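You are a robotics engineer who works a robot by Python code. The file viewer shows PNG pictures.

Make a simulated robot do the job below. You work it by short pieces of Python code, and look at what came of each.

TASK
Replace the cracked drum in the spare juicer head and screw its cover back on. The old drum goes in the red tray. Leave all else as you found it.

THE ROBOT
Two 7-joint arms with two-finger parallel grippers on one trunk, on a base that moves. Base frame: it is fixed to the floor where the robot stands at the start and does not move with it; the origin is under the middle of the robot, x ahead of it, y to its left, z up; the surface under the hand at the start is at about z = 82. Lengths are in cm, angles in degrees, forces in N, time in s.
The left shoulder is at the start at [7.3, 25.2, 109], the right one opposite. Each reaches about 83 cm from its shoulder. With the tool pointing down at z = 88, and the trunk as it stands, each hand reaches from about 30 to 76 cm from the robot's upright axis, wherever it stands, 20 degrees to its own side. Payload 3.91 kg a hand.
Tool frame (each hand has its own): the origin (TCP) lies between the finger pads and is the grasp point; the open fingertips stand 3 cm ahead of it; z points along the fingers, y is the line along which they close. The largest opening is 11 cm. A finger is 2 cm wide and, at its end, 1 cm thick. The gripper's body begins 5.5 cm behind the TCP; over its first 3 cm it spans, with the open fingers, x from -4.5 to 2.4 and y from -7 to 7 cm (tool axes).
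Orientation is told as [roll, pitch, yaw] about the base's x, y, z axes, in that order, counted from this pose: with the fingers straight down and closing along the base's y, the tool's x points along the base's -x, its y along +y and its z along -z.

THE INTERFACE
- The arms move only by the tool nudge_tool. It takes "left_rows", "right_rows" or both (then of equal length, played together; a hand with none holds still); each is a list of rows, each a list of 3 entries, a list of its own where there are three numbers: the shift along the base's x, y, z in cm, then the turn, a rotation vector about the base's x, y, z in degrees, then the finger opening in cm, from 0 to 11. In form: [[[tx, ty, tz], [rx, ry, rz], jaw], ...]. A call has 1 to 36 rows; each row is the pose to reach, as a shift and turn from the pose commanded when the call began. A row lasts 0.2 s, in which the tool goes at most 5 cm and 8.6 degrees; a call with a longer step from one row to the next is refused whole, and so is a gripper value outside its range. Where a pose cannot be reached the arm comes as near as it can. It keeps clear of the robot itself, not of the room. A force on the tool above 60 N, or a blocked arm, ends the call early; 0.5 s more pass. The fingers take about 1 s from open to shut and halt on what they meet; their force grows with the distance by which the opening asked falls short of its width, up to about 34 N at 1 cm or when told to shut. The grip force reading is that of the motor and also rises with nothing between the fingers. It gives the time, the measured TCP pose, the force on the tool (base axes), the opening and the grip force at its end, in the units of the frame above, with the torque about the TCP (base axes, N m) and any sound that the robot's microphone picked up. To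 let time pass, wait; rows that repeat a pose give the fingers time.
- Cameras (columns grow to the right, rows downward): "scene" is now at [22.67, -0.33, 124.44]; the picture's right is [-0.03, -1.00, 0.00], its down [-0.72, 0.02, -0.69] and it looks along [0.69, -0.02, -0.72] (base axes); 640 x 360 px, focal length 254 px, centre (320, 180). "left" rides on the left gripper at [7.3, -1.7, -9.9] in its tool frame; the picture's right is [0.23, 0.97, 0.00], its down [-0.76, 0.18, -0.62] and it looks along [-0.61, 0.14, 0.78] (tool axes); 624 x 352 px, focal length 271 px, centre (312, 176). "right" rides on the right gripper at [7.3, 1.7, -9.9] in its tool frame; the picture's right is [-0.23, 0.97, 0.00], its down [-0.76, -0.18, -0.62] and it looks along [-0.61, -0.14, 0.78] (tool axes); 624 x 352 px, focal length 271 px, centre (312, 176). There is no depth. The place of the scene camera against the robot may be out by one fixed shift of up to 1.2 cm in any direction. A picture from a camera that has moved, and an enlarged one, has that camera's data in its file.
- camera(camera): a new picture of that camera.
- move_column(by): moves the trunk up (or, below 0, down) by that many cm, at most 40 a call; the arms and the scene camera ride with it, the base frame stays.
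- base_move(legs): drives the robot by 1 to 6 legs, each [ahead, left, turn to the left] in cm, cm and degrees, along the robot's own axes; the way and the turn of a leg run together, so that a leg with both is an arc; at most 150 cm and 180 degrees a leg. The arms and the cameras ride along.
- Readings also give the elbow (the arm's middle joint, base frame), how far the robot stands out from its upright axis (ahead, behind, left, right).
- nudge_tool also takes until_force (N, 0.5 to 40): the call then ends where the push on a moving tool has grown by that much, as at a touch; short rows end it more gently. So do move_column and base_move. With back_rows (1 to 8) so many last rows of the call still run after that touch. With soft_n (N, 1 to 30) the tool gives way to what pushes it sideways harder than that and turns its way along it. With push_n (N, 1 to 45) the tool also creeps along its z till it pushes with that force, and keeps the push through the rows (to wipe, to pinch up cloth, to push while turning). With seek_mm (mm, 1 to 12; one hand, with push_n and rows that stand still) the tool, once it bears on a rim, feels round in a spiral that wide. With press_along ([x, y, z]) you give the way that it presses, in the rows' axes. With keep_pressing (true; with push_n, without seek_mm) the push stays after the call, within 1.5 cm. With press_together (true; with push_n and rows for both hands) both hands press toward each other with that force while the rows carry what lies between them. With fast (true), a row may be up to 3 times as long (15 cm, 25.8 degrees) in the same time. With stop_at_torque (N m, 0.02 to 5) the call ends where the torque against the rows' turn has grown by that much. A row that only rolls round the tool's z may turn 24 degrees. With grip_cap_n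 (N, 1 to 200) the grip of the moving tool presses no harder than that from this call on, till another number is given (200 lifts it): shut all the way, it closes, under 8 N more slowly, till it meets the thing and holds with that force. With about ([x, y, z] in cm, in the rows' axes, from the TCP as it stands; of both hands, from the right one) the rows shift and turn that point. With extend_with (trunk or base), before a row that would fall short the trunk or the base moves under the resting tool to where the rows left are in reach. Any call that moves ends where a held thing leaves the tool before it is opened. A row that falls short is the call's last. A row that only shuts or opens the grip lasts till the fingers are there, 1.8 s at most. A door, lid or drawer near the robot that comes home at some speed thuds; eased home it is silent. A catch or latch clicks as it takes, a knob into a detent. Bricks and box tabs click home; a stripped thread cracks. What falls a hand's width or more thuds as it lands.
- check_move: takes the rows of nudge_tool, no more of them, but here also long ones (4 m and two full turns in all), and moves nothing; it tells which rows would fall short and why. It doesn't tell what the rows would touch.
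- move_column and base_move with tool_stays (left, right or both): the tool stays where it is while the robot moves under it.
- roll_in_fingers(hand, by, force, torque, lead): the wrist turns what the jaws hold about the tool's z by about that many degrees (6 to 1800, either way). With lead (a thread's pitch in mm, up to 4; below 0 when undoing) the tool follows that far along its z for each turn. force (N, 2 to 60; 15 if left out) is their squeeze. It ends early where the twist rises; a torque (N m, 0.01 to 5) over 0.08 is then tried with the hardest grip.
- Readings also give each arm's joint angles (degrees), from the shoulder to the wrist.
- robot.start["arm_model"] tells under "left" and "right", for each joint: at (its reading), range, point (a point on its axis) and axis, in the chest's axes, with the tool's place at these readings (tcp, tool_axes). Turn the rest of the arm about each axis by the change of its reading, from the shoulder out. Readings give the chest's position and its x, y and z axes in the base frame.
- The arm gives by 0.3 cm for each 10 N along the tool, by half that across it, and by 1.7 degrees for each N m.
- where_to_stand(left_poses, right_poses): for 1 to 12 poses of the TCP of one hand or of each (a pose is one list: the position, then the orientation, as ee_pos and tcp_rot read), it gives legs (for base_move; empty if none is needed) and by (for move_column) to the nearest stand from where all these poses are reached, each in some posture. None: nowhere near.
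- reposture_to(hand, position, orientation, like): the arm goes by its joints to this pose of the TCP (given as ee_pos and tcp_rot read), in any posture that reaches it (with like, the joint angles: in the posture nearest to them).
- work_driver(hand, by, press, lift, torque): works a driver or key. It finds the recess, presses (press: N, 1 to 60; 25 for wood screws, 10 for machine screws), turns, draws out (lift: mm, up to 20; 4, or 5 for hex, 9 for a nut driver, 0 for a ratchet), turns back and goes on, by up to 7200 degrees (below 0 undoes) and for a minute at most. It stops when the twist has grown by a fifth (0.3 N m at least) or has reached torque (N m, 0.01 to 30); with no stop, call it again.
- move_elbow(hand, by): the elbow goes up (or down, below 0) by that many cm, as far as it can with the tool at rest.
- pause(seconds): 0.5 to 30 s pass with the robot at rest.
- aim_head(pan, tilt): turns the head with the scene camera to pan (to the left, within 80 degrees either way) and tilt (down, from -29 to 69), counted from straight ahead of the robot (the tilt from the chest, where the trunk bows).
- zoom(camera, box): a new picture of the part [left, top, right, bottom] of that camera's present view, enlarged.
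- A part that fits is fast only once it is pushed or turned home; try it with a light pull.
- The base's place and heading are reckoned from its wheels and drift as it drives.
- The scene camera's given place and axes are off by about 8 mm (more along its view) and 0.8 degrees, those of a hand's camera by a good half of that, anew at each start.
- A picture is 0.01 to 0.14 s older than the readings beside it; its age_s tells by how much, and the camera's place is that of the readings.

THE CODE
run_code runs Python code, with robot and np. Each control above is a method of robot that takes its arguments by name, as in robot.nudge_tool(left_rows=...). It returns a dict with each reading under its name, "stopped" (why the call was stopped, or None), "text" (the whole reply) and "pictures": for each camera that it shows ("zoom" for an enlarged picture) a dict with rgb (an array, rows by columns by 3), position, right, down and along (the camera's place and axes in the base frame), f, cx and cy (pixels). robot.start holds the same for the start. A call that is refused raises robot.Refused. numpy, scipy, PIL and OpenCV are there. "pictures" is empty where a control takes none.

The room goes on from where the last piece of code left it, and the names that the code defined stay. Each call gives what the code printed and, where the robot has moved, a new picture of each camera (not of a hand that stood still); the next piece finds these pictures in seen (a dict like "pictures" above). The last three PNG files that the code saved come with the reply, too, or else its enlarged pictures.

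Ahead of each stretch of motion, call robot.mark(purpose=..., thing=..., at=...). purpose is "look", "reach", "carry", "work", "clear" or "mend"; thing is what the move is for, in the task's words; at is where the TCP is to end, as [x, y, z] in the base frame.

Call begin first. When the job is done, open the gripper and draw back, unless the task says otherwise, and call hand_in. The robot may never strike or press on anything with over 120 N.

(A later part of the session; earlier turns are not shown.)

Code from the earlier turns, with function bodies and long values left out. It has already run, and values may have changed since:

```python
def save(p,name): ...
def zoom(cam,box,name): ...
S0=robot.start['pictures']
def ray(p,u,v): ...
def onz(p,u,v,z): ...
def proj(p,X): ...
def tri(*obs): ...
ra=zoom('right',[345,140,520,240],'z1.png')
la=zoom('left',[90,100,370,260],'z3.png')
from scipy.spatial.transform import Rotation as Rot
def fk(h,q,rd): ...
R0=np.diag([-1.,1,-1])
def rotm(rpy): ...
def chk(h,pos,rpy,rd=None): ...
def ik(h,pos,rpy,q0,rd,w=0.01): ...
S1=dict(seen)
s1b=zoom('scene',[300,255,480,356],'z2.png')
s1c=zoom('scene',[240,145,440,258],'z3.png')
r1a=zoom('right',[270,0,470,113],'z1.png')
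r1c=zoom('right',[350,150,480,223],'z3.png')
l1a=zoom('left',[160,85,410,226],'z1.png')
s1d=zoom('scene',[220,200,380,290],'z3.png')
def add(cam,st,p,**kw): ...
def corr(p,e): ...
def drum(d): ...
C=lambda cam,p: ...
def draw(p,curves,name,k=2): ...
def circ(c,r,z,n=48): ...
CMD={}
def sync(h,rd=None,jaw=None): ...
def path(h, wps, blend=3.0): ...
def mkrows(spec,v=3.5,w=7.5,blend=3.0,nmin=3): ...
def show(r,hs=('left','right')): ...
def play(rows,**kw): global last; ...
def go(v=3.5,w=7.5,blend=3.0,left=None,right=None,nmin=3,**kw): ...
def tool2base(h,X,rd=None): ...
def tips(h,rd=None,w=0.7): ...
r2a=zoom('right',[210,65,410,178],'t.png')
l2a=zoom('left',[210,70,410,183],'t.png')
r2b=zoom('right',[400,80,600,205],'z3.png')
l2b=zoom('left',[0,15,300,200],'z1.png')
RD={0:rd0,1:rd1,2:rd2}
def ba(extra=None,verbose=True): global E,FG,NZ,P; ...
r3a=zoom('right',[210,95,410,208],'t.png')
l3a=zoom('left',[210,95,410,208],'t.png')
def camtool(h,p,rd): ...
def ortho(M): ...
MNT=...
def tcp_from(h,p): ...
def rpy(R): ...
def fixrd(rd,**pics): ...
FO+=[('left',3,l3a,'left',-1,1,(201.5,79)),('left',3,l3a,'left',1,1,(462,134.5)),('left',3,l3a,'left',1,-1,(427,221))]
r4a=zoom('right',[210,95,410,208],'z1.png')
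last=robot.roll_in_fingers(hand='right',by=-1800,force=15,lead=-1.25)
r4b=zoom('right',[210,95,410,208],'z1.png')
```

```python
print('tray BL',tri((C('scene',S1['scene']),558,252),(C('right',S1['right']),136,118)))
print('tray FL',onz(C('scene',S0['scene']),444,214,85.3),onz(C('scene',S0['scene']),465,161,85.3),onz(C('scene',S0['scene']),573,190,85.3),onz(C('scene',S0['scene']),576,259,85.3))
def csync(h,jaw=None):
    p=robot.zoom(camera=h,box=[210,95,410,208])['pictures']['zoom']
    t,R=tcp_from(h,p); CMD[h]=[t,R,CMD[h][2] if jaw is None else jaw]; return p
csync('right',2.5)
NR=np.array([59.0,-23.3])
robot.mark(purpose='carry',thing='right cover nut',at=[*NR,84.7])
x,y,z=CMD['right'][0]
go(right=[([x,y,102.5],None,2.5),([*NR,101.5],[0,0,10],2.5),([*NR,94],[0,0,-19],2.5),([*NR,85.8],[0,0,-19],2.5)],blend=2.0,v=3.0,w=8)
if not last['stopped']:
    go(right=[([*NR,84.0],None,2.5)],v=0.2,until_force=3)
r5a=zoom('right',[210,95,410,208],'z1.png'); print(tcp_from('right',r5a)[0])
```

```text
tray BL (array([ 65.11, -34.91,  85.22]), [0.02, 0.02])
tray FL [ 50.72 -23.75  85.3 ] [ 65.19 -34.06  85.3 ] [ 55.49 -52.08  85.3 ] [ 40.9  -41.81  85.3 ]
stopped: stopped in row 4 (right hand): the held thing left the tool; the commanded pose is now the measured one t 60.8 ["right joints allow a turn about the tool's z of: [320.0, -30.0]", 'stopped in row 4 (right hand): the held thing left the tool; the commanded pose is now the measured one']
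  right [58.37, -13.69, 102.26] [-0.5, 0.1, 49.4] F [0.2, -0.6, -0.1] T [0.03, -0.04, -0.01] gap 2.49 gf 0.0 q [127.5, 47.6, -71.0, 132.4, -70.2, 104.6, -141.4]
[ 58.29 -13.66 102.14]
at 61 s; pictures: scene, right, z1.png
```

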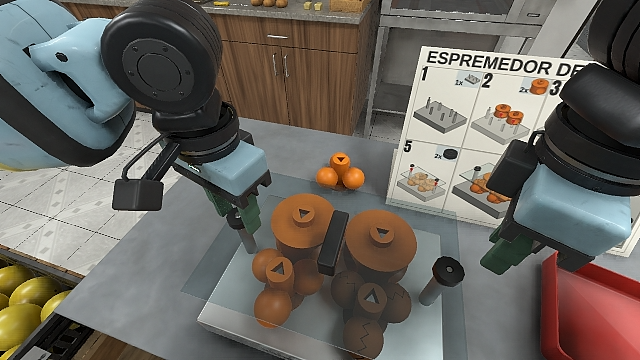

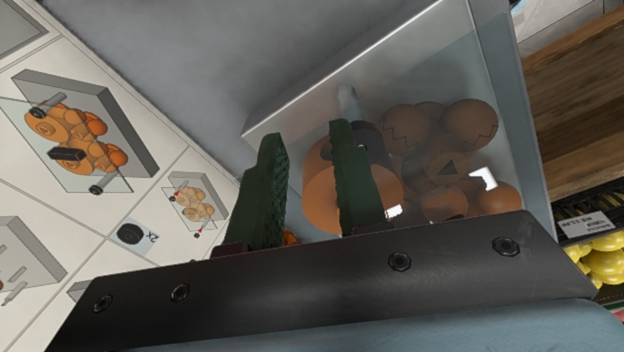

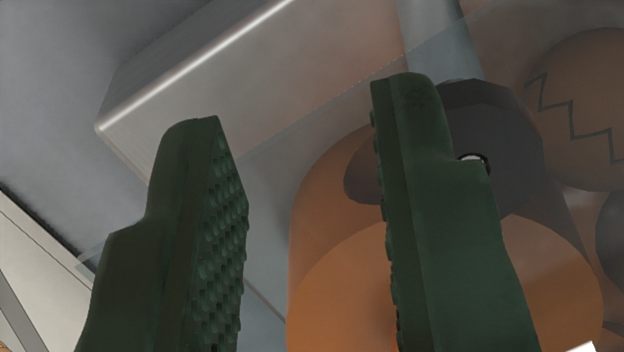

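```python
s5=zoom('scene',[393,245,500,305],'t.png')
draw(C('scene',s5),[circ(P['RS'],1.62,96.26),circ(P['RS'],.3,96.53),circ(P['RS'],1.62,96.7)],'z1.png')
draw(C('scene',s1b),[circ(P['RS'],1.62,96.26),circ(P['RS'],.3,96.53),circ(P['RS'],1.62,96.7)],'z2.png')
draw(C('right',r4b),[circ(P['RS'],1.62,96.7),circ(P['RS'],.3,96.53),circ(P['RS'],1.62,97.2),circ(P['RS'],.9,94.65),circ(P['RS'],.9,86.8)],'z3.png')
```

```text
at 61 s; pictures: z1.png, z2.png, z3.png
```

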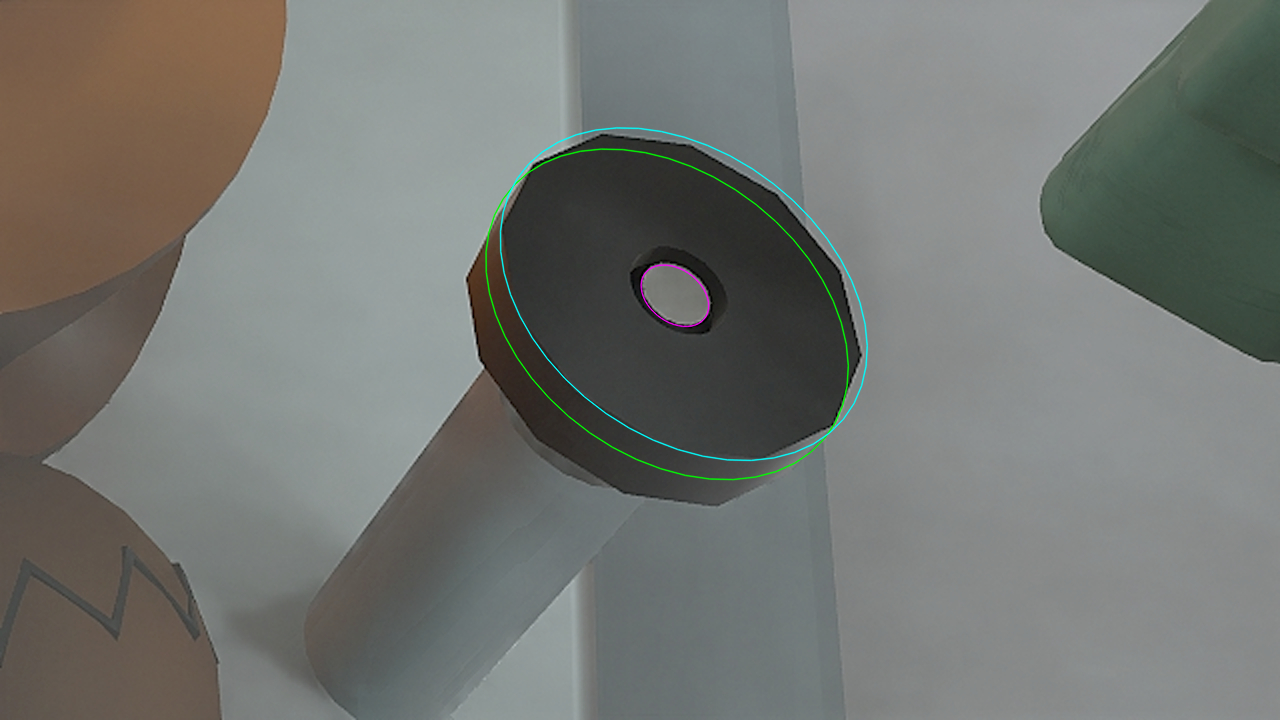

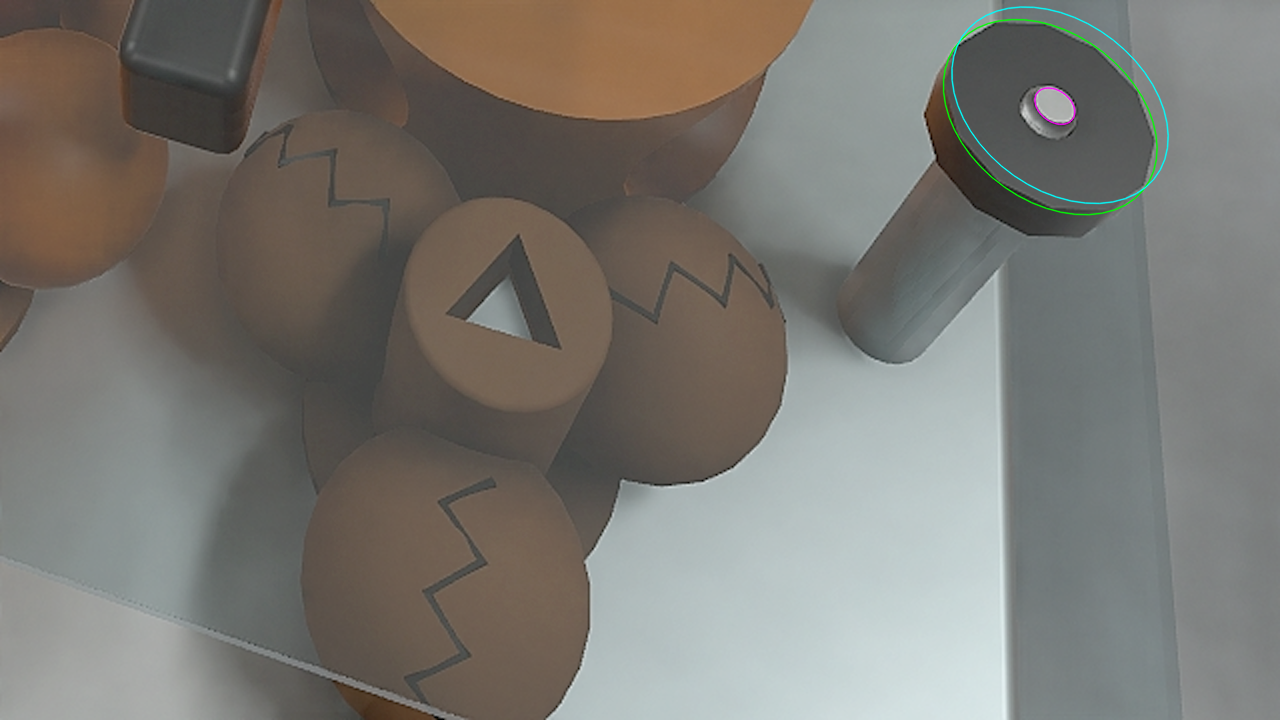

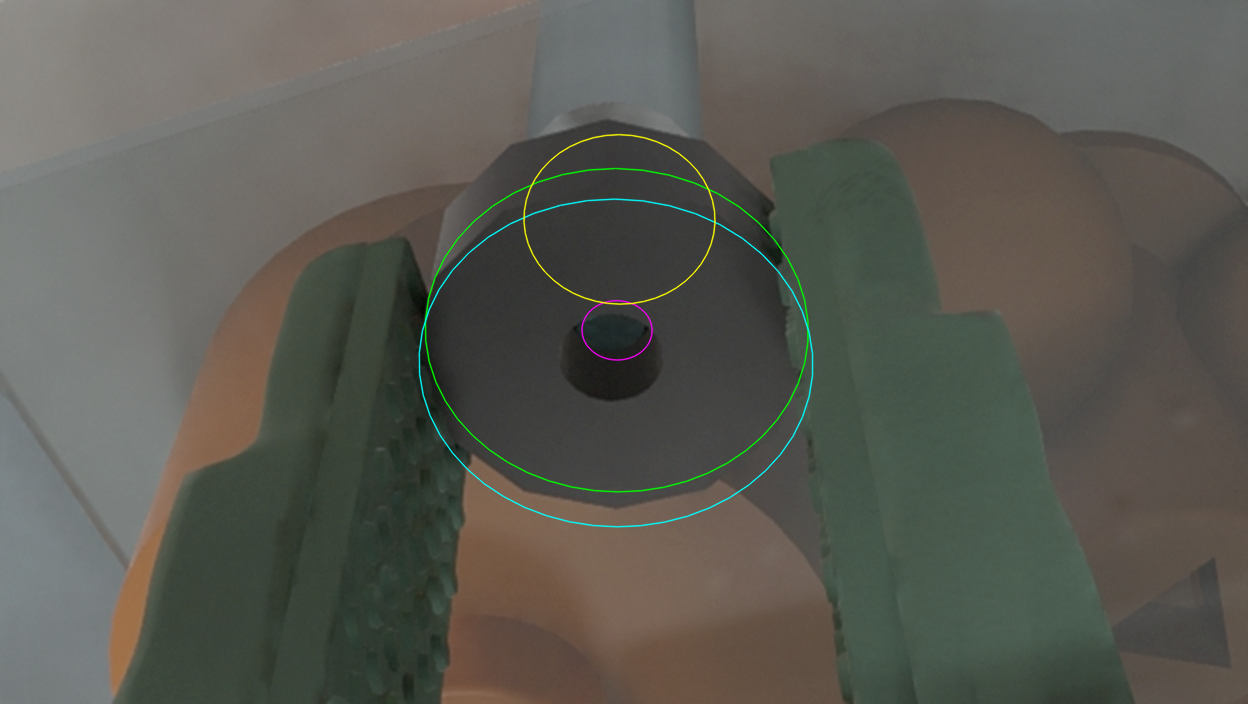

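```python
def polyang(p,pts,z,c):
    V=np.array([onz(p,*q,z) for q in pts]); a=np.arctan2(*(V-c)[:,1::-1].T)
    return np.degrees(np.angle(np.exp(12j*a).sum()))/12
av=polyang(C('scene',s5),np.array([(604,134),(690,145),(776,193),(840,270),(861,354),(833,427)])/2,96.65,P['RS']); print(av)
yw=av+15
csync('right',2.5)
RS=P['RS'][:2].copy(); LS=P['LS'][:2].copy()
robot.mark(purpose='mend',thing='right cover nut',at=[*RS,98.55])
go(right=[([*RS,101.0],[0,0,yw],4.8),([*RS,98.55],None,4.8)],blend=0.8,v=1.2,w=7)
r6=zoom('right',[210,95,410,208],'t.png'); RD[6]=fixrd(last,right=r6); print(tcp_from('right',r6)[0])
draw(C('right',r6),tips('right',RD[6],w=.93)+[circ(P['RS'],1.6,96.65),circ(P['RS'],.3,96.53)],'z1.png')
```

```text
4.464263752643399
stopped: None t 62.8 ["right joints allow a turn about the tool's z of: [290.0, -70.0]"]
  right [58.24, -9.68, 98.65] [-0.1, -0.2, 19.7] F [0.9, 0.3, 0.2] T [-0.01, -0.02, 0.0] gap 4.8 gf 0.1 q [127.1, 41.2, -78.1, 133.0, -75.5, 98.3, -106.2]
[58.05 -9.52 98.41]
at 63 s; pictures: scene, right, t.png, z1.png
```

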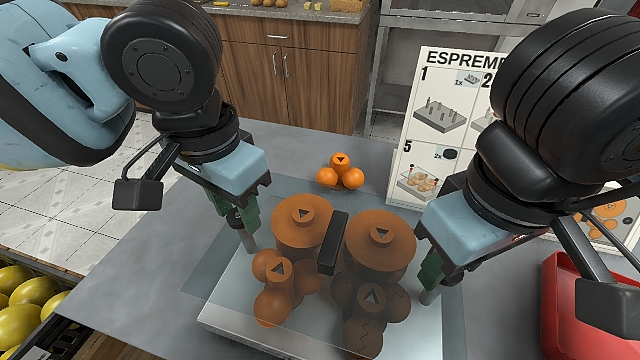

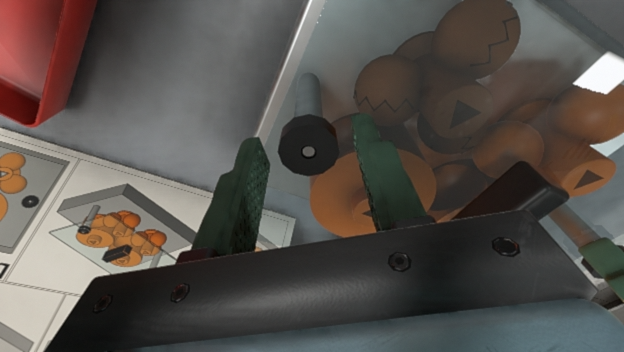

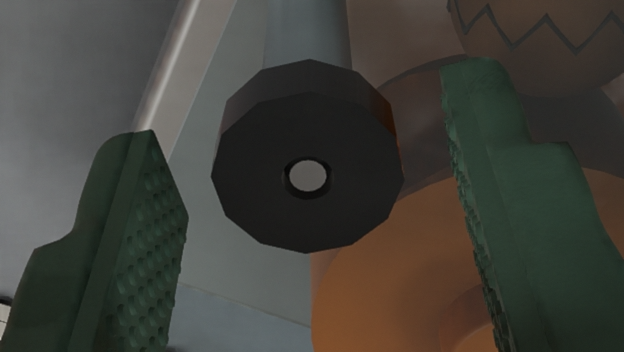

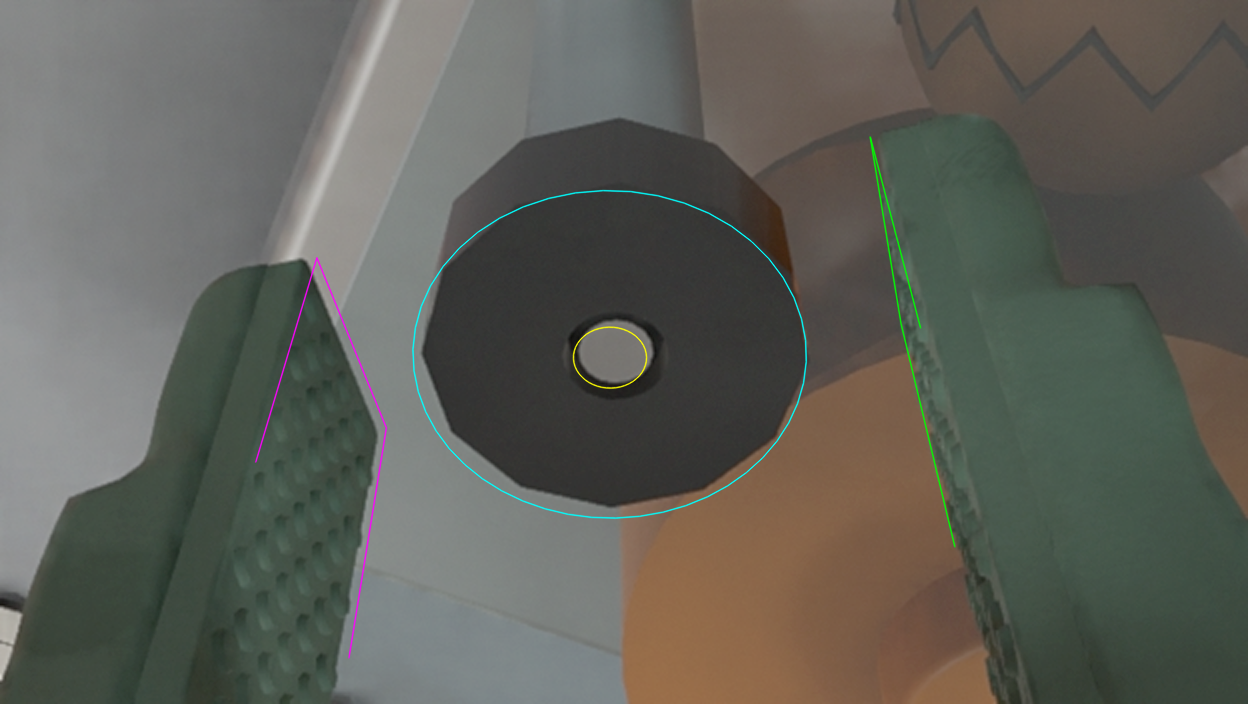

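```python
def grip(h,j,**kw): return play({h+'_rows':[[[0,0,0],[0,0,0],j]]},**kw)
grip('right',0,grip_cap_n=25)
robot.mark(purpose='carry',thing='right cover nut',at=[*NR,84.7])
go(right=[([*RS,100.6],None,0)],v=0.6,until_force=8)
r7=zoom('right',[210,95,410,208],'z1.png'); print(tcp_from('right',r7)[0])
```

```text
stopped: None t 64.2 ["right joints allow a turn about the tool's z of: [290.0, -70.0]"]
  right [58.01, -9.63, 98.58] [-0.1, -0.3, 19.5] F [0.8, 0.1, 1.2] T [0.04, 0.02, 0.01] gap 3.0 gf 20.4 q [127.1, 41.2, -78.1, 133.2, -75.4, 98.3, -106.1]
stopped: stopped in row 3 (right hand): the force on the tool changed by as much as was asked; the commanded pose now lies on the row's line, as far along as the tool got t 65.3 ["right joints allow a turn about the tool's z of: [290.0, -70.0]", "stopped in row 3 (right hand): the force on the tool changed by as much as was asked; the commanded pose now lies on the row's line, as far along as the tool got"]
  right [58.01, -9.63, 98.58] [-0.1, -0.3, 19.5] F [-0.4, 0.1, -0.1] T [-0.01, 0.04, -0.01] gap 3.0 gf 20.4 q [127.0, 41.2, -77.9, 133.2, -75.5, 98.4, -106.0]
[58.05 -9.7  98.65]
at 65 s; pictures: scene, right, z1.png
```

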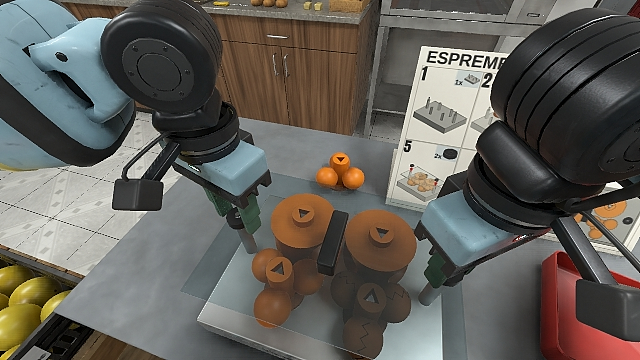

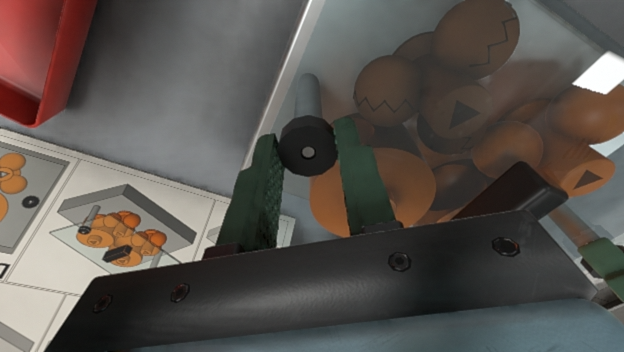

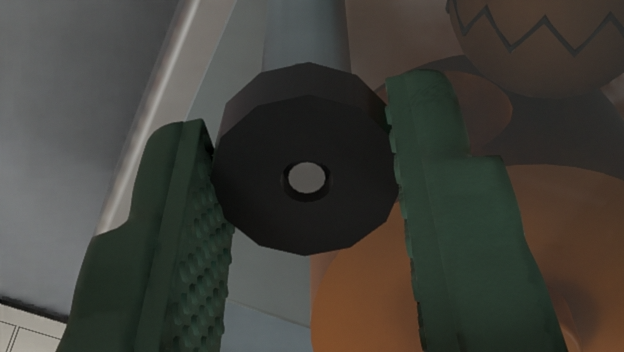

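```python
CMD['right']=[np.array([58.03,-9.62,98.6]),rotm([-0.1,-0.25,19.5]),0]
robot.mark(purpose='mend',thing='right cover nut',at=[*RS,100.6])
go(right=[([*RS,98.75],[0,0,70],0)],w=8)
go(right=[([*RS,100.6],None,0)],v=0.4,until_force=8)
r7=zoom('right',[210,95,410,208],'z1.png'); print(tcp_from('right',r7)[0])
```

```text
stopped: None t 67.4 ["right joints allow a turn about the tool's z of: [340.0, -20.0]"]
  right [57.99, -9.74, 98.65] [0.1, 0.3, 70.1] F [0.5, -0.1, 0.5] T [0.0, -0.02, -0.02] gap 3.0 gf 20.8 q [123.5, 40.3, -74.3, 132.8, -76.1, 101.4, -155.9]
stopped: None t 69.2 ["right joints allow a turn about the tool's z of: [340.0, -20.0]"]
  right [58.15, -9.4, 100.56] [0.0, 0.3, 70.0] F [-0.9, 0.1, -0.4] T [0.03, 0.0, -0.01] gap 3.0 gf 20.5 q [125.3, 39.5, -72.6, 131.5, -73.2, 102.9, -155.6]
[ 58.01  -9.44 100.55]
at 69 s; pictures: scene, right, z1.png
```

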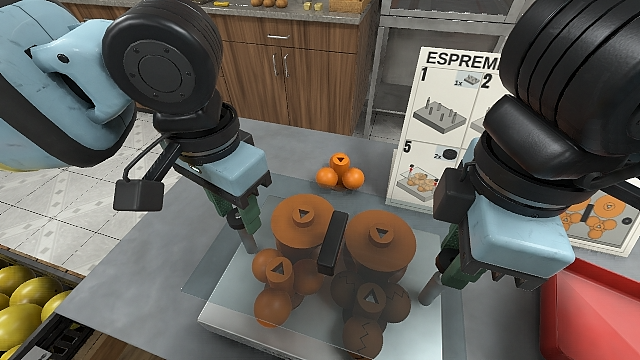

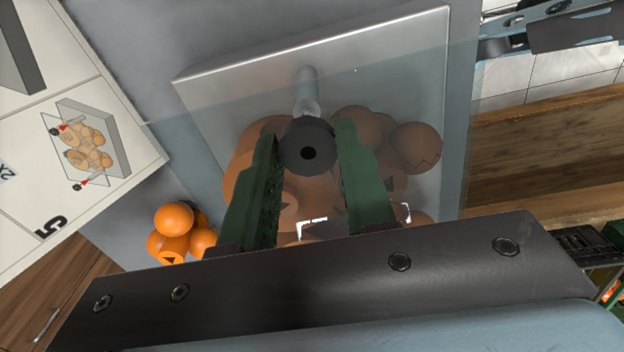

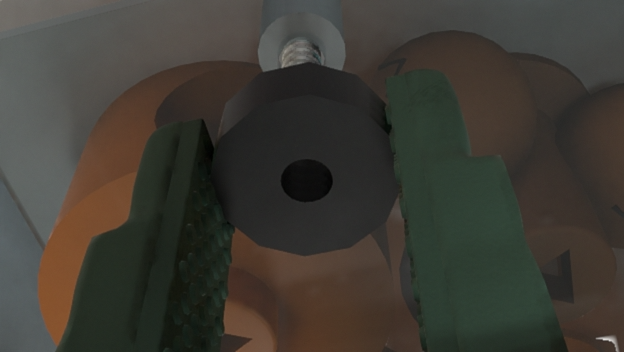

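```python
RD[7]=fixrd(last,right=r7)
r7b=zoom('right',[120,180,280,270],'z2.png')
NR=np.array([63.8,-24.6])
robot.mark(purpose='carry',thing='right cover nut',at=[*NR,84.7])
go(right=[([*NR,101.0],[0,0,0],0),([*NR,94],[0,0,-19],0),([*NR,85.9],[0,0,-19],0)],blend=3.0,v=3.0,w=8)
if not last['stopped']:
    go(right=[([*NR,84.0],None,0)],v=0.2,until_force=3)
r8=zoom('right',[210,95,410,208],'z1.png'); print(tcp_from('right',r8)[0])
```

```text
stopped: None t 72.9 ["right joints allow a turn about the tool's z of: [270.0, -70.0]"]
  right [63.81, -24.51, 85.8] [0.1, 0.3, -18.9] F [-1.2, -0.3, -0.4] T [-0.05, 0.0, 0.0] gap 3.0 gf 20.9 q [110.1, 66.6, -85.5, 126.7, -96.2, 88.3, -101.1]
stopped: stopped in row 5 (right hand): the force on the tool changed by as much as was asked; the commanded pose now lies on the row's line, as far along as the tool got t 74.3 ["right joints allow a turn about the tool's z of: [270.0, -70.0]", "stopped in row 5 (right hand): the force on the tool changed by as much as was asked; the commanded pose now lies on the row's line, as far along as the tool got"]
  right [63.85, -24.55, 85.56] [0.1, 0.4, -18.9] F [0.1, 0.9, -0.3] T [-0.02, -0.01, 0.0] gap 3.0 gf 20.3 q [109.7, 66.5, -85.6, 126.4, -96.6, 88.0, -101.4]
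[ 63.86 -24.49  85.54]
at 74 s; pictures: scene, right, z2.png, z1.png
```

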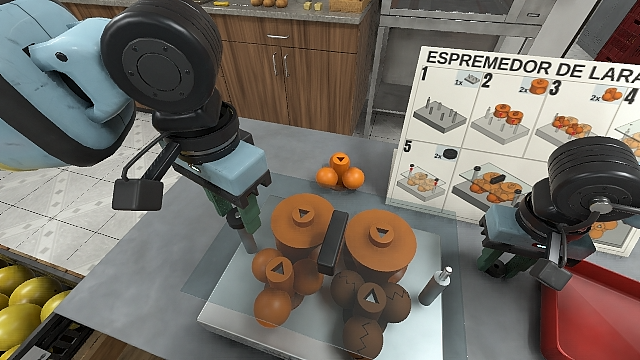

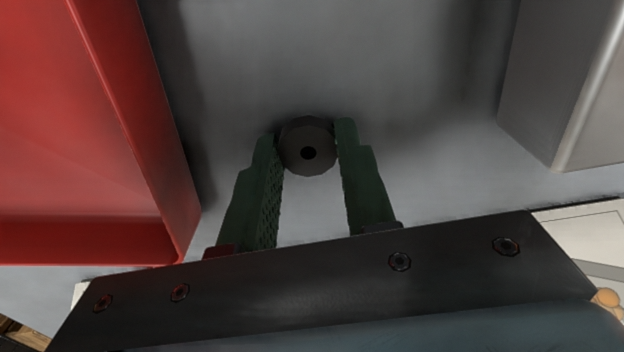

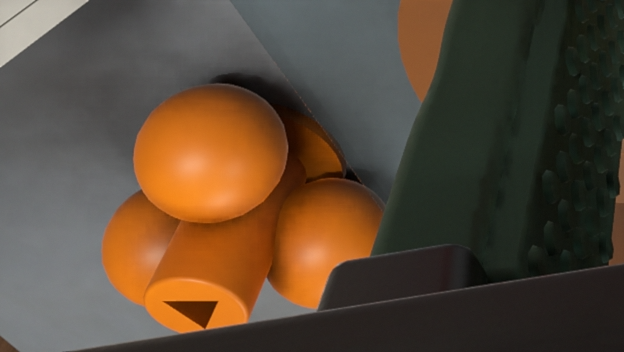

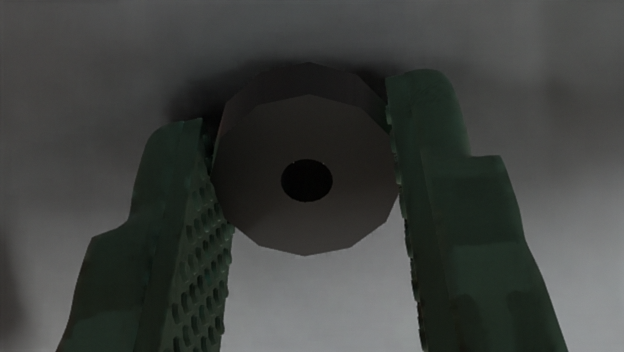

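```python
S8=dict(seen); RD[8]=fixrd(last,right=r8)
r8b=zoom('right',[440,80,624,184],'z1.png')
s8=zoom('scene',[450,220,570,290],'z2.png')
s8b=zoom('scene',[500,60,640,150],'z3.png')
for z in (81.5,82,82.5): print(z,onz(C('right',S8['right']),497,122,z),onz(C('right',r5a),118,68,z))
print(tri((C('right',S8['right']),497,122),(C('right',r5a),118,68)))
print(tri((C('right',S8['right']),556,171),(C('right',r5a),96,128)))
print('sheet',tri((C('scene',s1c),464,188),(C('right',r2b),109,241),(C('right',r1c),5,13)))
```

```text
81.5 [ 69.02 -15.13  81.5 ] [ 68.64 -15.6   81.5 ]
82 [ 68.59 -15.32  82.  ] [ 68.37 -15.64  82.  ]
82.5 [ 68.17 -15.51  82.5 ] [ 68.09 -15.68  82.5 ]
(array([ 67.8 , -15.7 ,  82.97]), [0.03, 0.03])
(array([ 68.06, -15.58,  86.89]), [0.04, 0.04])
sheet (array([78.81, -9.31, 82.24]), [0.03, 0.03, 0.01])
at 74 s; pictures: z1.png, z2.png, z3.png
```

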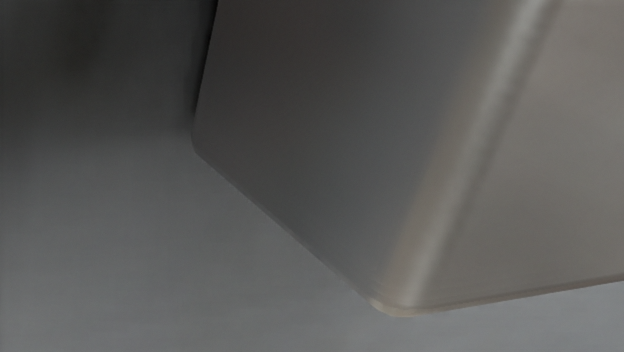

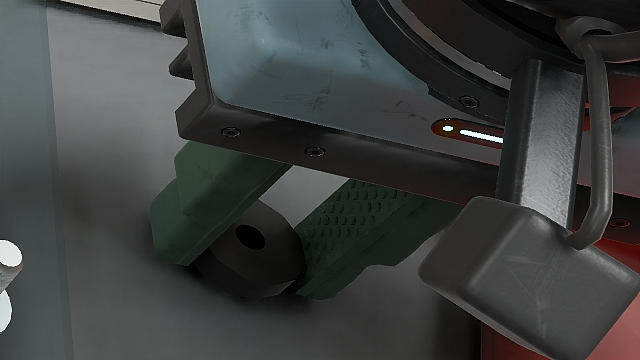

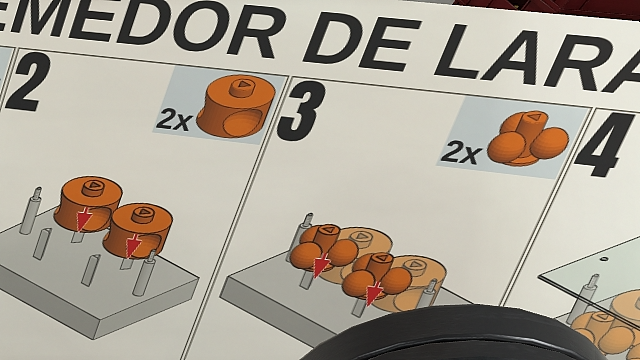

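```python
csync('right',0); NRp=CMD['right'][0].copy()
robot.mark(purpose='clear',thing='right cover nut',at=[NRp[0],NRp[1],101])
grip('right',4.8)
r9=zoom('right',[210,95,410,208],'z1.png')
go(right=[([NRp[0],NRp[1],101],[0,0,-19],4.8)],v=3.5)
robot.mark(purpose='work',thing='left cover nut',at=[*LS,99.2])
last=robot.roll_in_fingers(hand='left',by=-1800,force=15,torque=1.0,lead=-1.25)
show(last,['left'])
l9=zoom('left',[210,95,410,208],'z2.png'); print(tcp_from('left',l9)[0])
```

```text
stopped: None t 74.8 ["right joints allow a turn about the tool's z of: [270.0, -70.0]"]
  right [63.85, -24.55, 85.56] [0.1, 0.4, -18.9] F [-0.2, -0.1, -0.3] T [0.0, 0.0, -0.03] gap 4.79 gf 0.1 q [109.7, 66.5, -85.6, 126.4, -96.6, 88.0, -101.4]
stopped: None t 76.6 ["right joints allow a turn about the tool's z of: [270.0, -70.0]"]
  right [63.79, -24.55, 101.12] [0.2, 0.0, -19.3] F [-1.2, 0.6, 0.0] T [0.01, 0.0, 0.03] gap 4.79 gf 0.1 q [126.2, 64.2, -74.4, 123.4, -76.1, 105.5, -99.3]
stopped: it has come off its thread and is still held t 124.4 ['fingers rolled: -1180.0', 'strokes: 8', 'stopped: it has come off its thread and is still held']
  left [66.84, 15.86, 99.1] [-0.1, 0.3, 65.3] F [-0.3, 0.2, 0.1] T [0.01, 0.02, -0.02] gap 2.95 gf 12.4 q [114.5, 29.4, -66.1, 113.2, 93.4, -110.9, 148.6]
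[66.81 15.97 99.15]
at 124 s; pictures: scene, right, left, z1.png, z2.png
```

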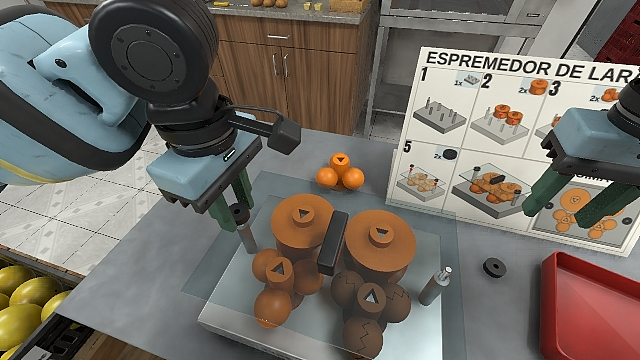

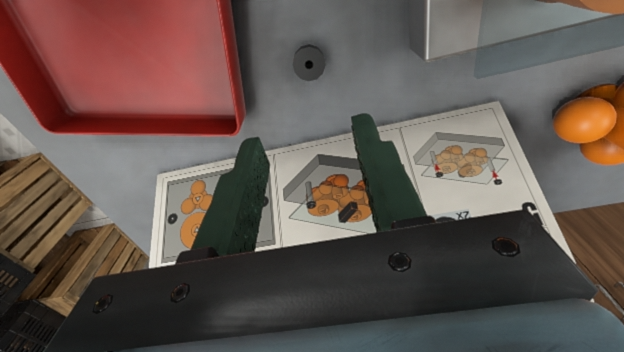

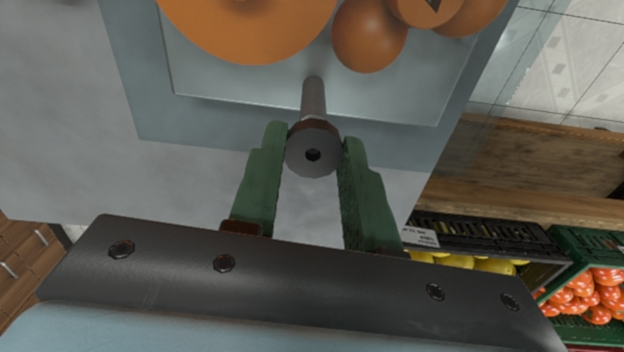

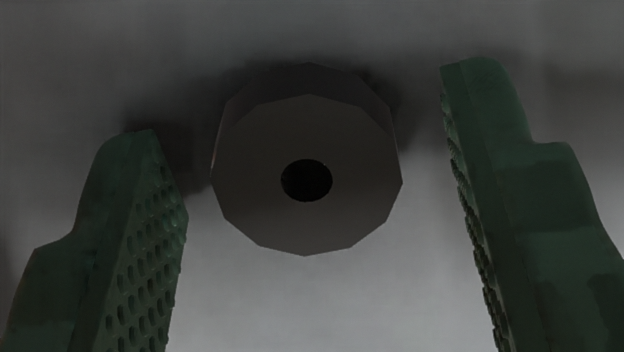

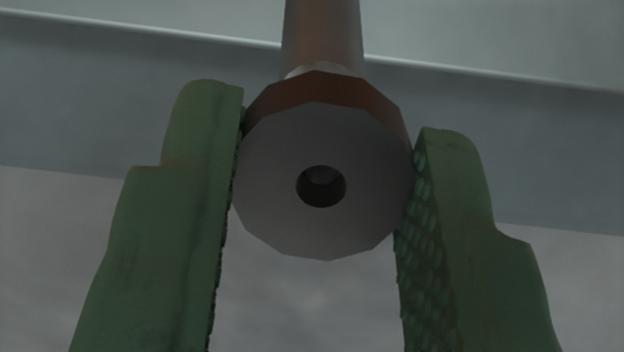

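```python
S9=dict(seen)
csync('left',0); x,y,z=CMD['left'][0]
NL=np.array([69.5,29.0])
print('table left edge',onz(C('scene',S9['scene']),54,314,82.4),onz(C('scene',S9['scene']),160,200,82.4))
robot.mark(purpose='carry',thing='left cover nut',at=[*NL,85.5])
go(left=[([x,y,100.8],None,0)],v=0.4,until_force=8,grip_cap_n=22)
if not last['stopped'] and last['left_finger_gap']>2.7:
    go(left=[([*NL,101.0],[0,0,0],0),([*NL,94],[0,0,-19],0),([*NL,86.3],[0,0,-19],0)],blend=3.0,v=3.0,w=8)
    if not last['stopped']:
        go(left=[([*NL,84.6],None,0)],v=0.2,until_force=3)
l10=zoom('left',[210,95,410,208],'z1.png'); print(tcp_from('left',l10)[0])
```

```text
table left edge [59.61 46.22 82.4 ] [81.95 38.87 82.4 ]
stopped: None t 126.2 ["left joints allow a turn about the tool's z of: [320.0, -20.0]"]
  left [66.9, 15.88, 100.74] [-0.3, 0.3, 65.2] F [-0.1, -0.1, -0.9] T [0.01, -0.02, 0.01] gap 2.92 gf 19.5 q [126.1, 31.9, -76.9, 112.2, 100.6, -102.5, 147.5]
stopped: None t 129.9 ["left joints allow a turn about the tool's z of: [210.0, -130.0]"]
  left [69.57, 28.71, 86.43] [-0.1, 0.2, -18.7] F [-0.2, -0.2, 0.0] T [0.05, 0.02, -0.03] gap 2.92 gf 19.4 q [109.9, 52.2, -83.1, 114.8, 83.6, -91.4, 43.6]
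stopped: stopped in row 8 (left hand): the force on the tool changed by as much as was asked; the commanded pose now lies on the row's line, as far along as the tool got t 131.9 ["left joints allow a turn about the tool's z of: [210.0, -130.0]", "stopped in row 8 (left hand): the force on the tool changed by as much as was asked; the commanded pose now lies on the row's line, as far along as the tool got"]
  left [69.49, 28.91, 85.42] [-0.1, 0.2, -18.7] F [0.7, -0.1, -0.5] T [-0.03, 0.01, 0.02] gap 2.96 gf 19.5 q [108.9, 52.4, -83.3, 114.7, 82.6, -90.6, 43.4]
[69.64 28.9  85.44]
at 132 s; pictures: scene, left, z1.png
```

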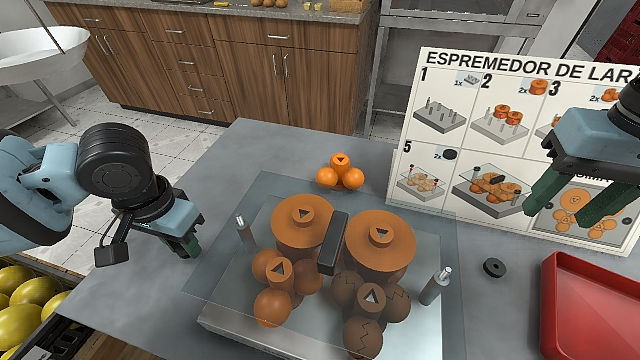

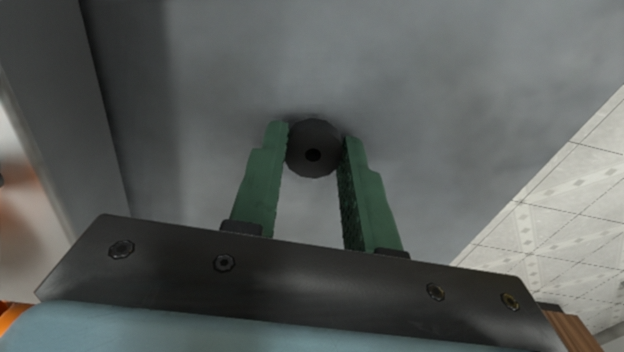

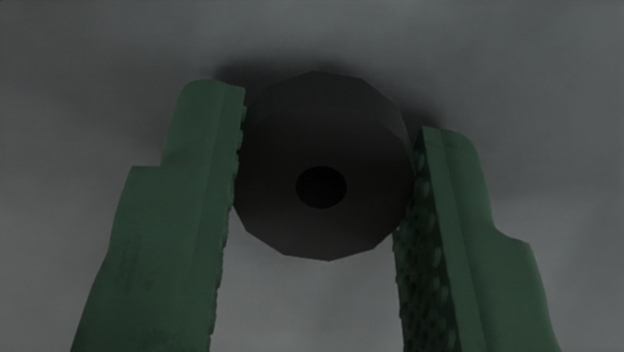

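```python
S10=dict(seen)
HO=(P['LS']+P['RS'])/2; ey=(P['LS']-P['RS']); ey[2]=0; ey/=np.linalg.norm(ey); ex=np.array([ey[1],-ey[0],0]); HY=np.degrees(np.arctan2(ex[1],ex[0])); print(HO,HY)
def H(a,b,z): return np.array([*(HO+a*ex+b*ey)[:2],z])
def Hinv(X): return np.array([(X-HO)@ex,(X-HO)@ey,X[2]])
def rect(a0,a1,b0,b1,z): return np.array([H(a0,b0,z),H(a1,b0,z),H(a1,b1,z),H(a0,b1,z),H(a0,b0,z)])
print('FL',Hinv(onz(C('left',l1a),533,76,95.0)),Hinv(onz(C('scene',S10['scene']),182.5,291,95.0)))
print('BL',Hinv(onz(C('scene',s1c),70,81,95.0)),Hinv(onz(C('left',S9['left']),139,138,95.0)))
print('BR',Hinv(onz(C('scene',S10['scene']),455,211,95.0)))
for d in ('UL','UR','LL','LR','SP'): print(d,Hinv(drum(d)[0]))
for z in (97,97.5,98):
    print(z,[Hinv(onz(C('scene',s1d),*q,z)) for q in [(456,41),(517,54),(457,273),(385,254)]])
    print(z,[Hinv(onz(C('left',l2b),*q,z)) for q in [(183,341),(240,342),(97,112),(27,116)]])
s10=zoom('scene',[170,160,500,346],'t.png')
cs=[rect(-3.5,3.5,-1,1,97.5),rect(-3.5,3.5,-1,1,95.05),rect(-9,10,-15.5,15.5,95.05)]
draw(C('scene',s10),cs,'z1.png'); draw(C('left',l2b),cs[:2],'z2.png')
s10a=zoom('scene',[195,195,302,255],'z3.png')
```

```text
[62.41  3.17 96.53] -19.065353546508668
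FL [-10.52  15.37  95.  ] [-10.47  15.01  95.  ]
BL [10.16 15.21 95.  ] [10.19 15.17 95.  ]
BR [ 10.3  -15.27  95.  ]
UL [ 4.53  5.8  93.92]
UR [ 4.51 -5.79 93.93]
LL [-4.45  5.8  93.93]
LR [-4.47 -5.8  93.92]
SP [23.54  4.51 88.78]
97 [array([ 4.1 ,  1.06, 97.  ]), array([ 4.15, -1.03, 97.  ]), array([-3.77, -1.05, 97.  ]), array([-3.82,  1.07, 97.  ])]
97 [array([ 4.08, -1.27, 97.  ]), array([ 4.19,  0.73, 97.  ]), array([-3.84,  0.74, 97.  ]), array([-3.8 , -1.14, 97.  ])]
97.5 [array([ 3.73,  0.98, 97.5 ]), array([ 3.78, -1.07, 97.5 ]), array([-4.  , -1.09, 97.5 ]), array([-4.04,  0.99, 97.5 ])]
97.5 [array([ 3.64, -0.72, 97.5 ]), array([ 3.75,  1.21, 97.5 ]), array([-3.99,  1.22, 97.5 ]), array([-3.95, -0.59, 97.5 ])]
98 [array([ 3.36,  0.9 , 98.  ]), array([ 3.42, -1.12, 98.  ]), array([-4.22, -1.13, 98.  ]), array([-4.26,  0.91, 98.  ])]
98 [array([ 3.2 , -0.17, 98.  ]), array([ 3.31,  1.68, 98.  ]), array([-4.14,  1.7 , 98.  ]), array([-4.1 , -0.04, 98.  ])]
at 132 s; pictures: z1.png, z2.png, z3.png
```

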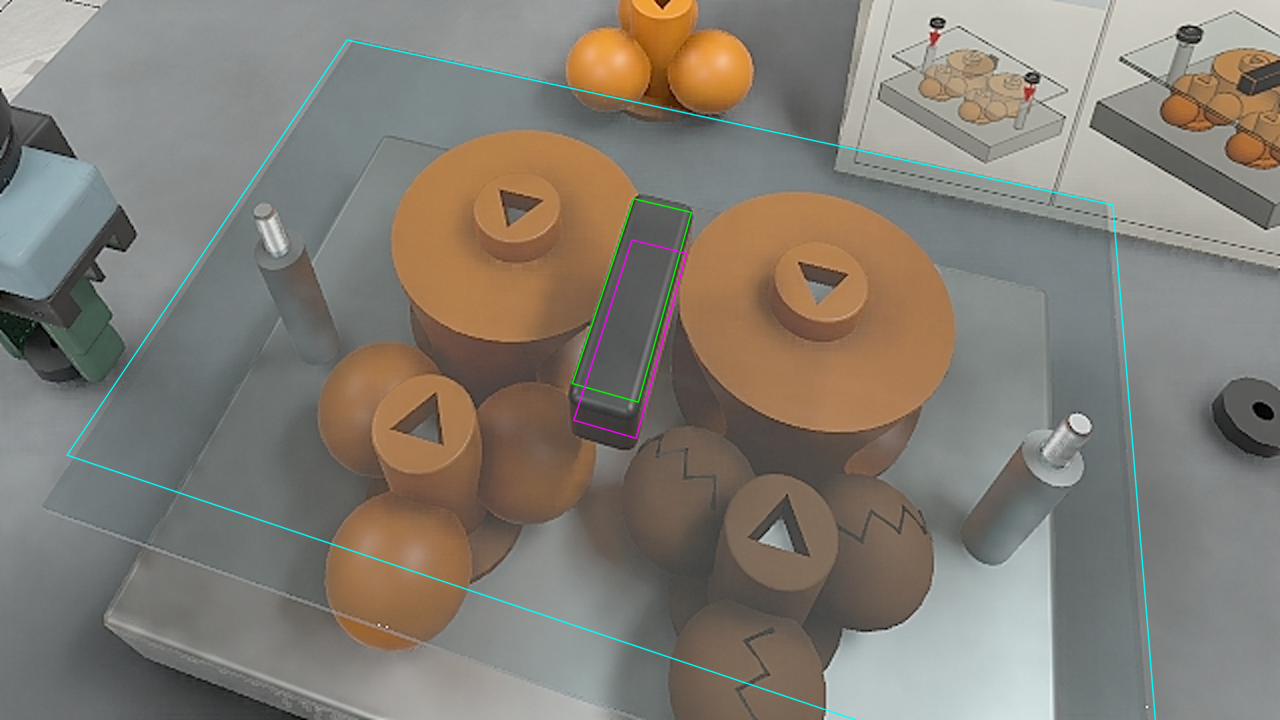

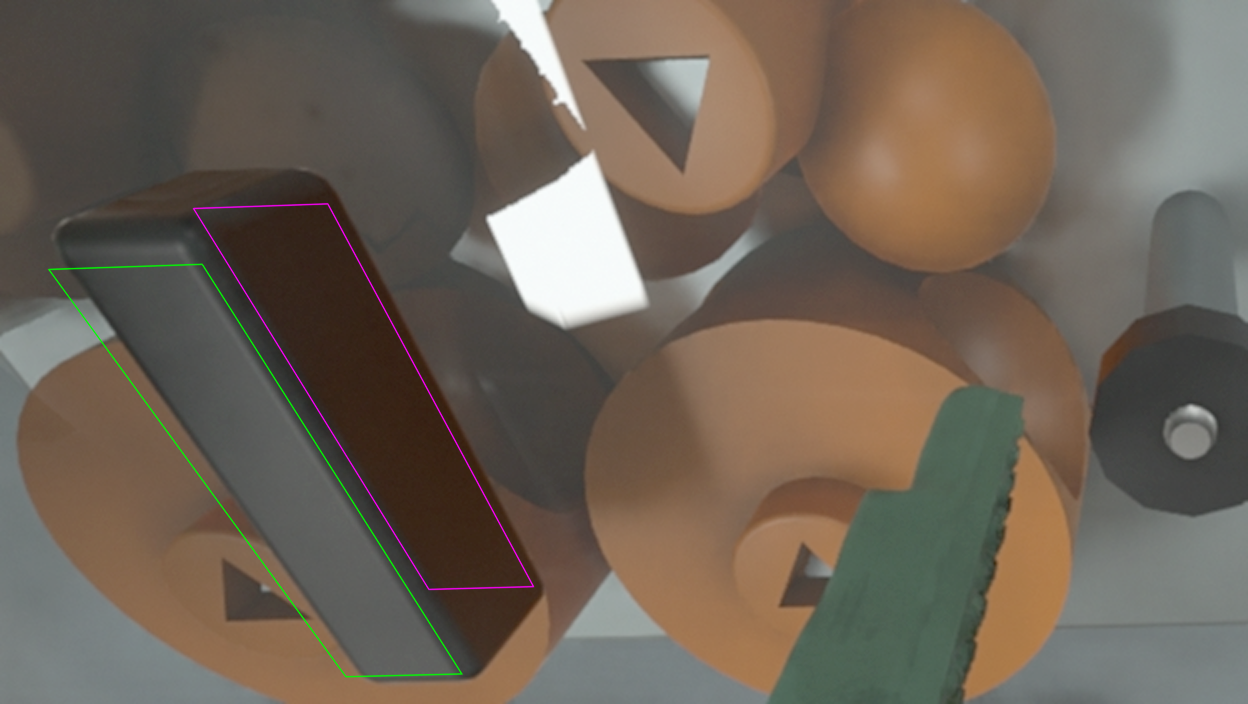

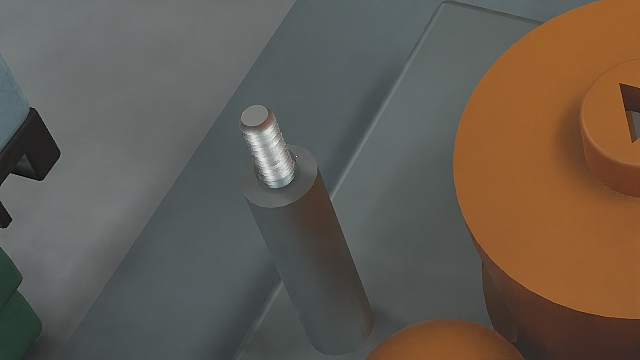

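```python
csync('left',0); NLp=CMD['left'][0].copy()
robot.mark(purpose='clear',thing='left cover nut',at=NLp.tolist())
grip('left',4.8)
l10b=zoom('left',[210,95,410,208],'t.png')
robot.mark(purpose='reach',thing='cover',at=[HO[0],HO[1],98.35])
go(left=[([NLp[0],NLp[1],102.5],None,4.8),([HO[0],HO[1],102.5],[0,0,HY],4.8),([HO[0],HO[1],98.35],None,4.8)],blend=3,v=3.0)
l11=zoom('left',[170,50,470,220],'t.png'); RD[11]=fixrd(last,left=l11); print(tcp_from('left',l11)[0])
draw(C('left',l11),tips('left',RD[11],w=.93)+[rect(-4,4,-1,1,97.25),rect(-4,4,-1,1,95.05)],'z1.png')
```

```text
stopped: None t 132.4 ["left joints allow a turn about the tool's z of: [210.0, -130.0]"]
  left [69.49, 28.91, 85.42] [-0.1, 0.2, -18.7] F [0.4, 0.2, -1.1] T [0.01, -0.01, -0.01] gap 4.83 gf 0.1 q [108.9, 52.4, -83.3, 114.7, 82.6, -90.6, 43.4]
stopped: None t 136.4 ["left joints allow a turn about the tool's z of: [250.0, -110.0]"]
  left [62.26, 3.39, 98.57] [0.0, 0.0, -19.1] F [0.2, -0.2, -0.6] T [0.01, 0.04, 0.0] gap 4.83 gf 0.1 q [128.7, 11.8, -83.0, 107.5, 100.2, -95.8, 77.7]
[62.28  3.2  98.48]
at 136 s; pictures: scene, left, t.png, z1.png
```

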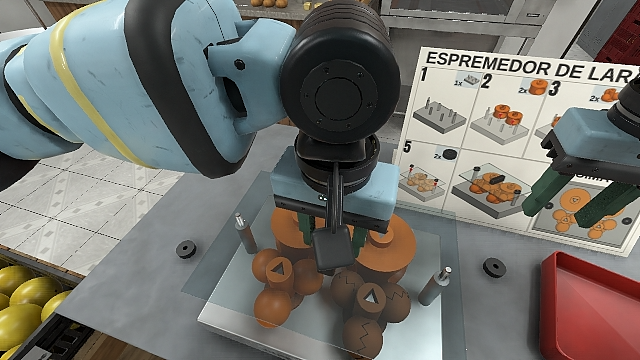

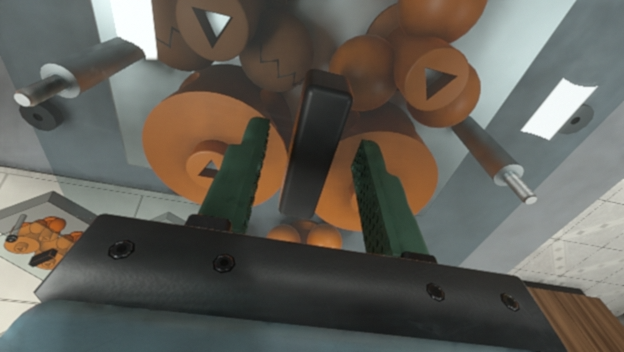

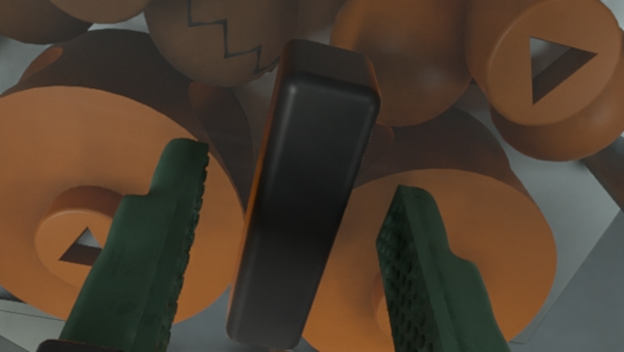

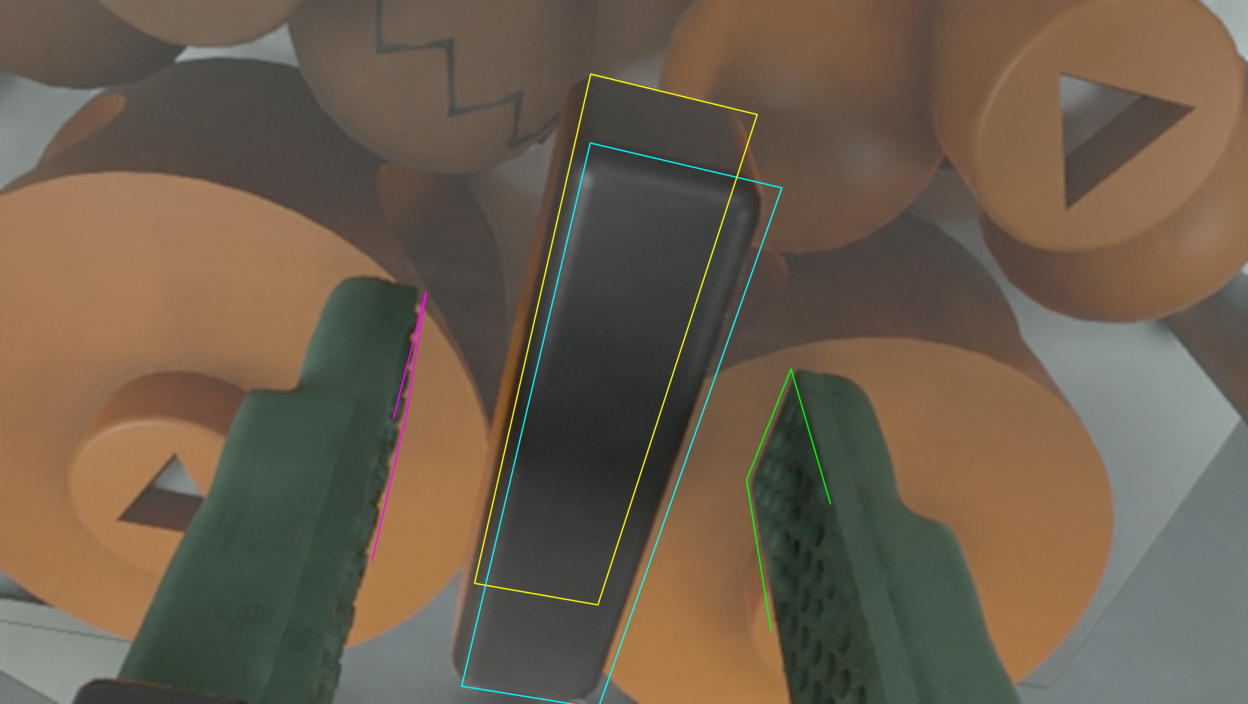

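```python
grip('left',0,grip_cap_n=200)
BXR=[0,50,140,129]; BXL=[450,140,590,219]; BXH=[220,60,420,230]
ref_R=zoom('left',BXR,'z1.png'); ref_L=zoom('left',BXL,'z2.png'); ref_H=robot.zoom(camera='left',box=BXH)['pictures']['zoom']; ref_full=robot.camera(camera='left')['pictures']['left']
RD[12]=fixrd(last,left=ref_R); print(tcp_from('left',ref_R)[0])
COV=[CMD['left'][0].copy(),CMD['left'][1].copy()]
robot.mark(purpose='carry',thing='cover',at=[67,31,102.5])
go(left=[(COV[0]+[0,0,3.0],None,0)],v=0.5,until_force=12)
print(tcp_from('left',zoom('left',BXH,'z3.png'))[0])
```

```text
stopped: None t 137.1 ["left joints allow a turn about the tool's z of: [250.0, -110.0]"]
  left [62.24, 3.38, 98.58] [-0.1, 0.0, -19.4] F [-0.7, 0.3, 0.0] T [-0.09, 0.02, 0.06] gap 2.19 gf 35.2 q [128.6, 11.8, -82.9, 107.6, 100.2, -95.8, 77.3]
[62.33  3.17 98.5 ]
stopped: None t 139.4 ["left joints allow a turn about the tool's z of: [250.0, -110.0]"]
  left [62.43, 3.32, 101.43] [0.0, 0.0, -19.5] F [-1.2, 0.0, -4.6] T [-0.03, 0.02, 0.01] gap 2.19 gf 33.4 q [131.0, 11.2, -80.4, 105.7, 103.1, -98.2, 76.8]
[ 62.34   3.2  101.5 ]
at 139 s; pictures: scene, left, z1.png, z2.png, z3.png
```

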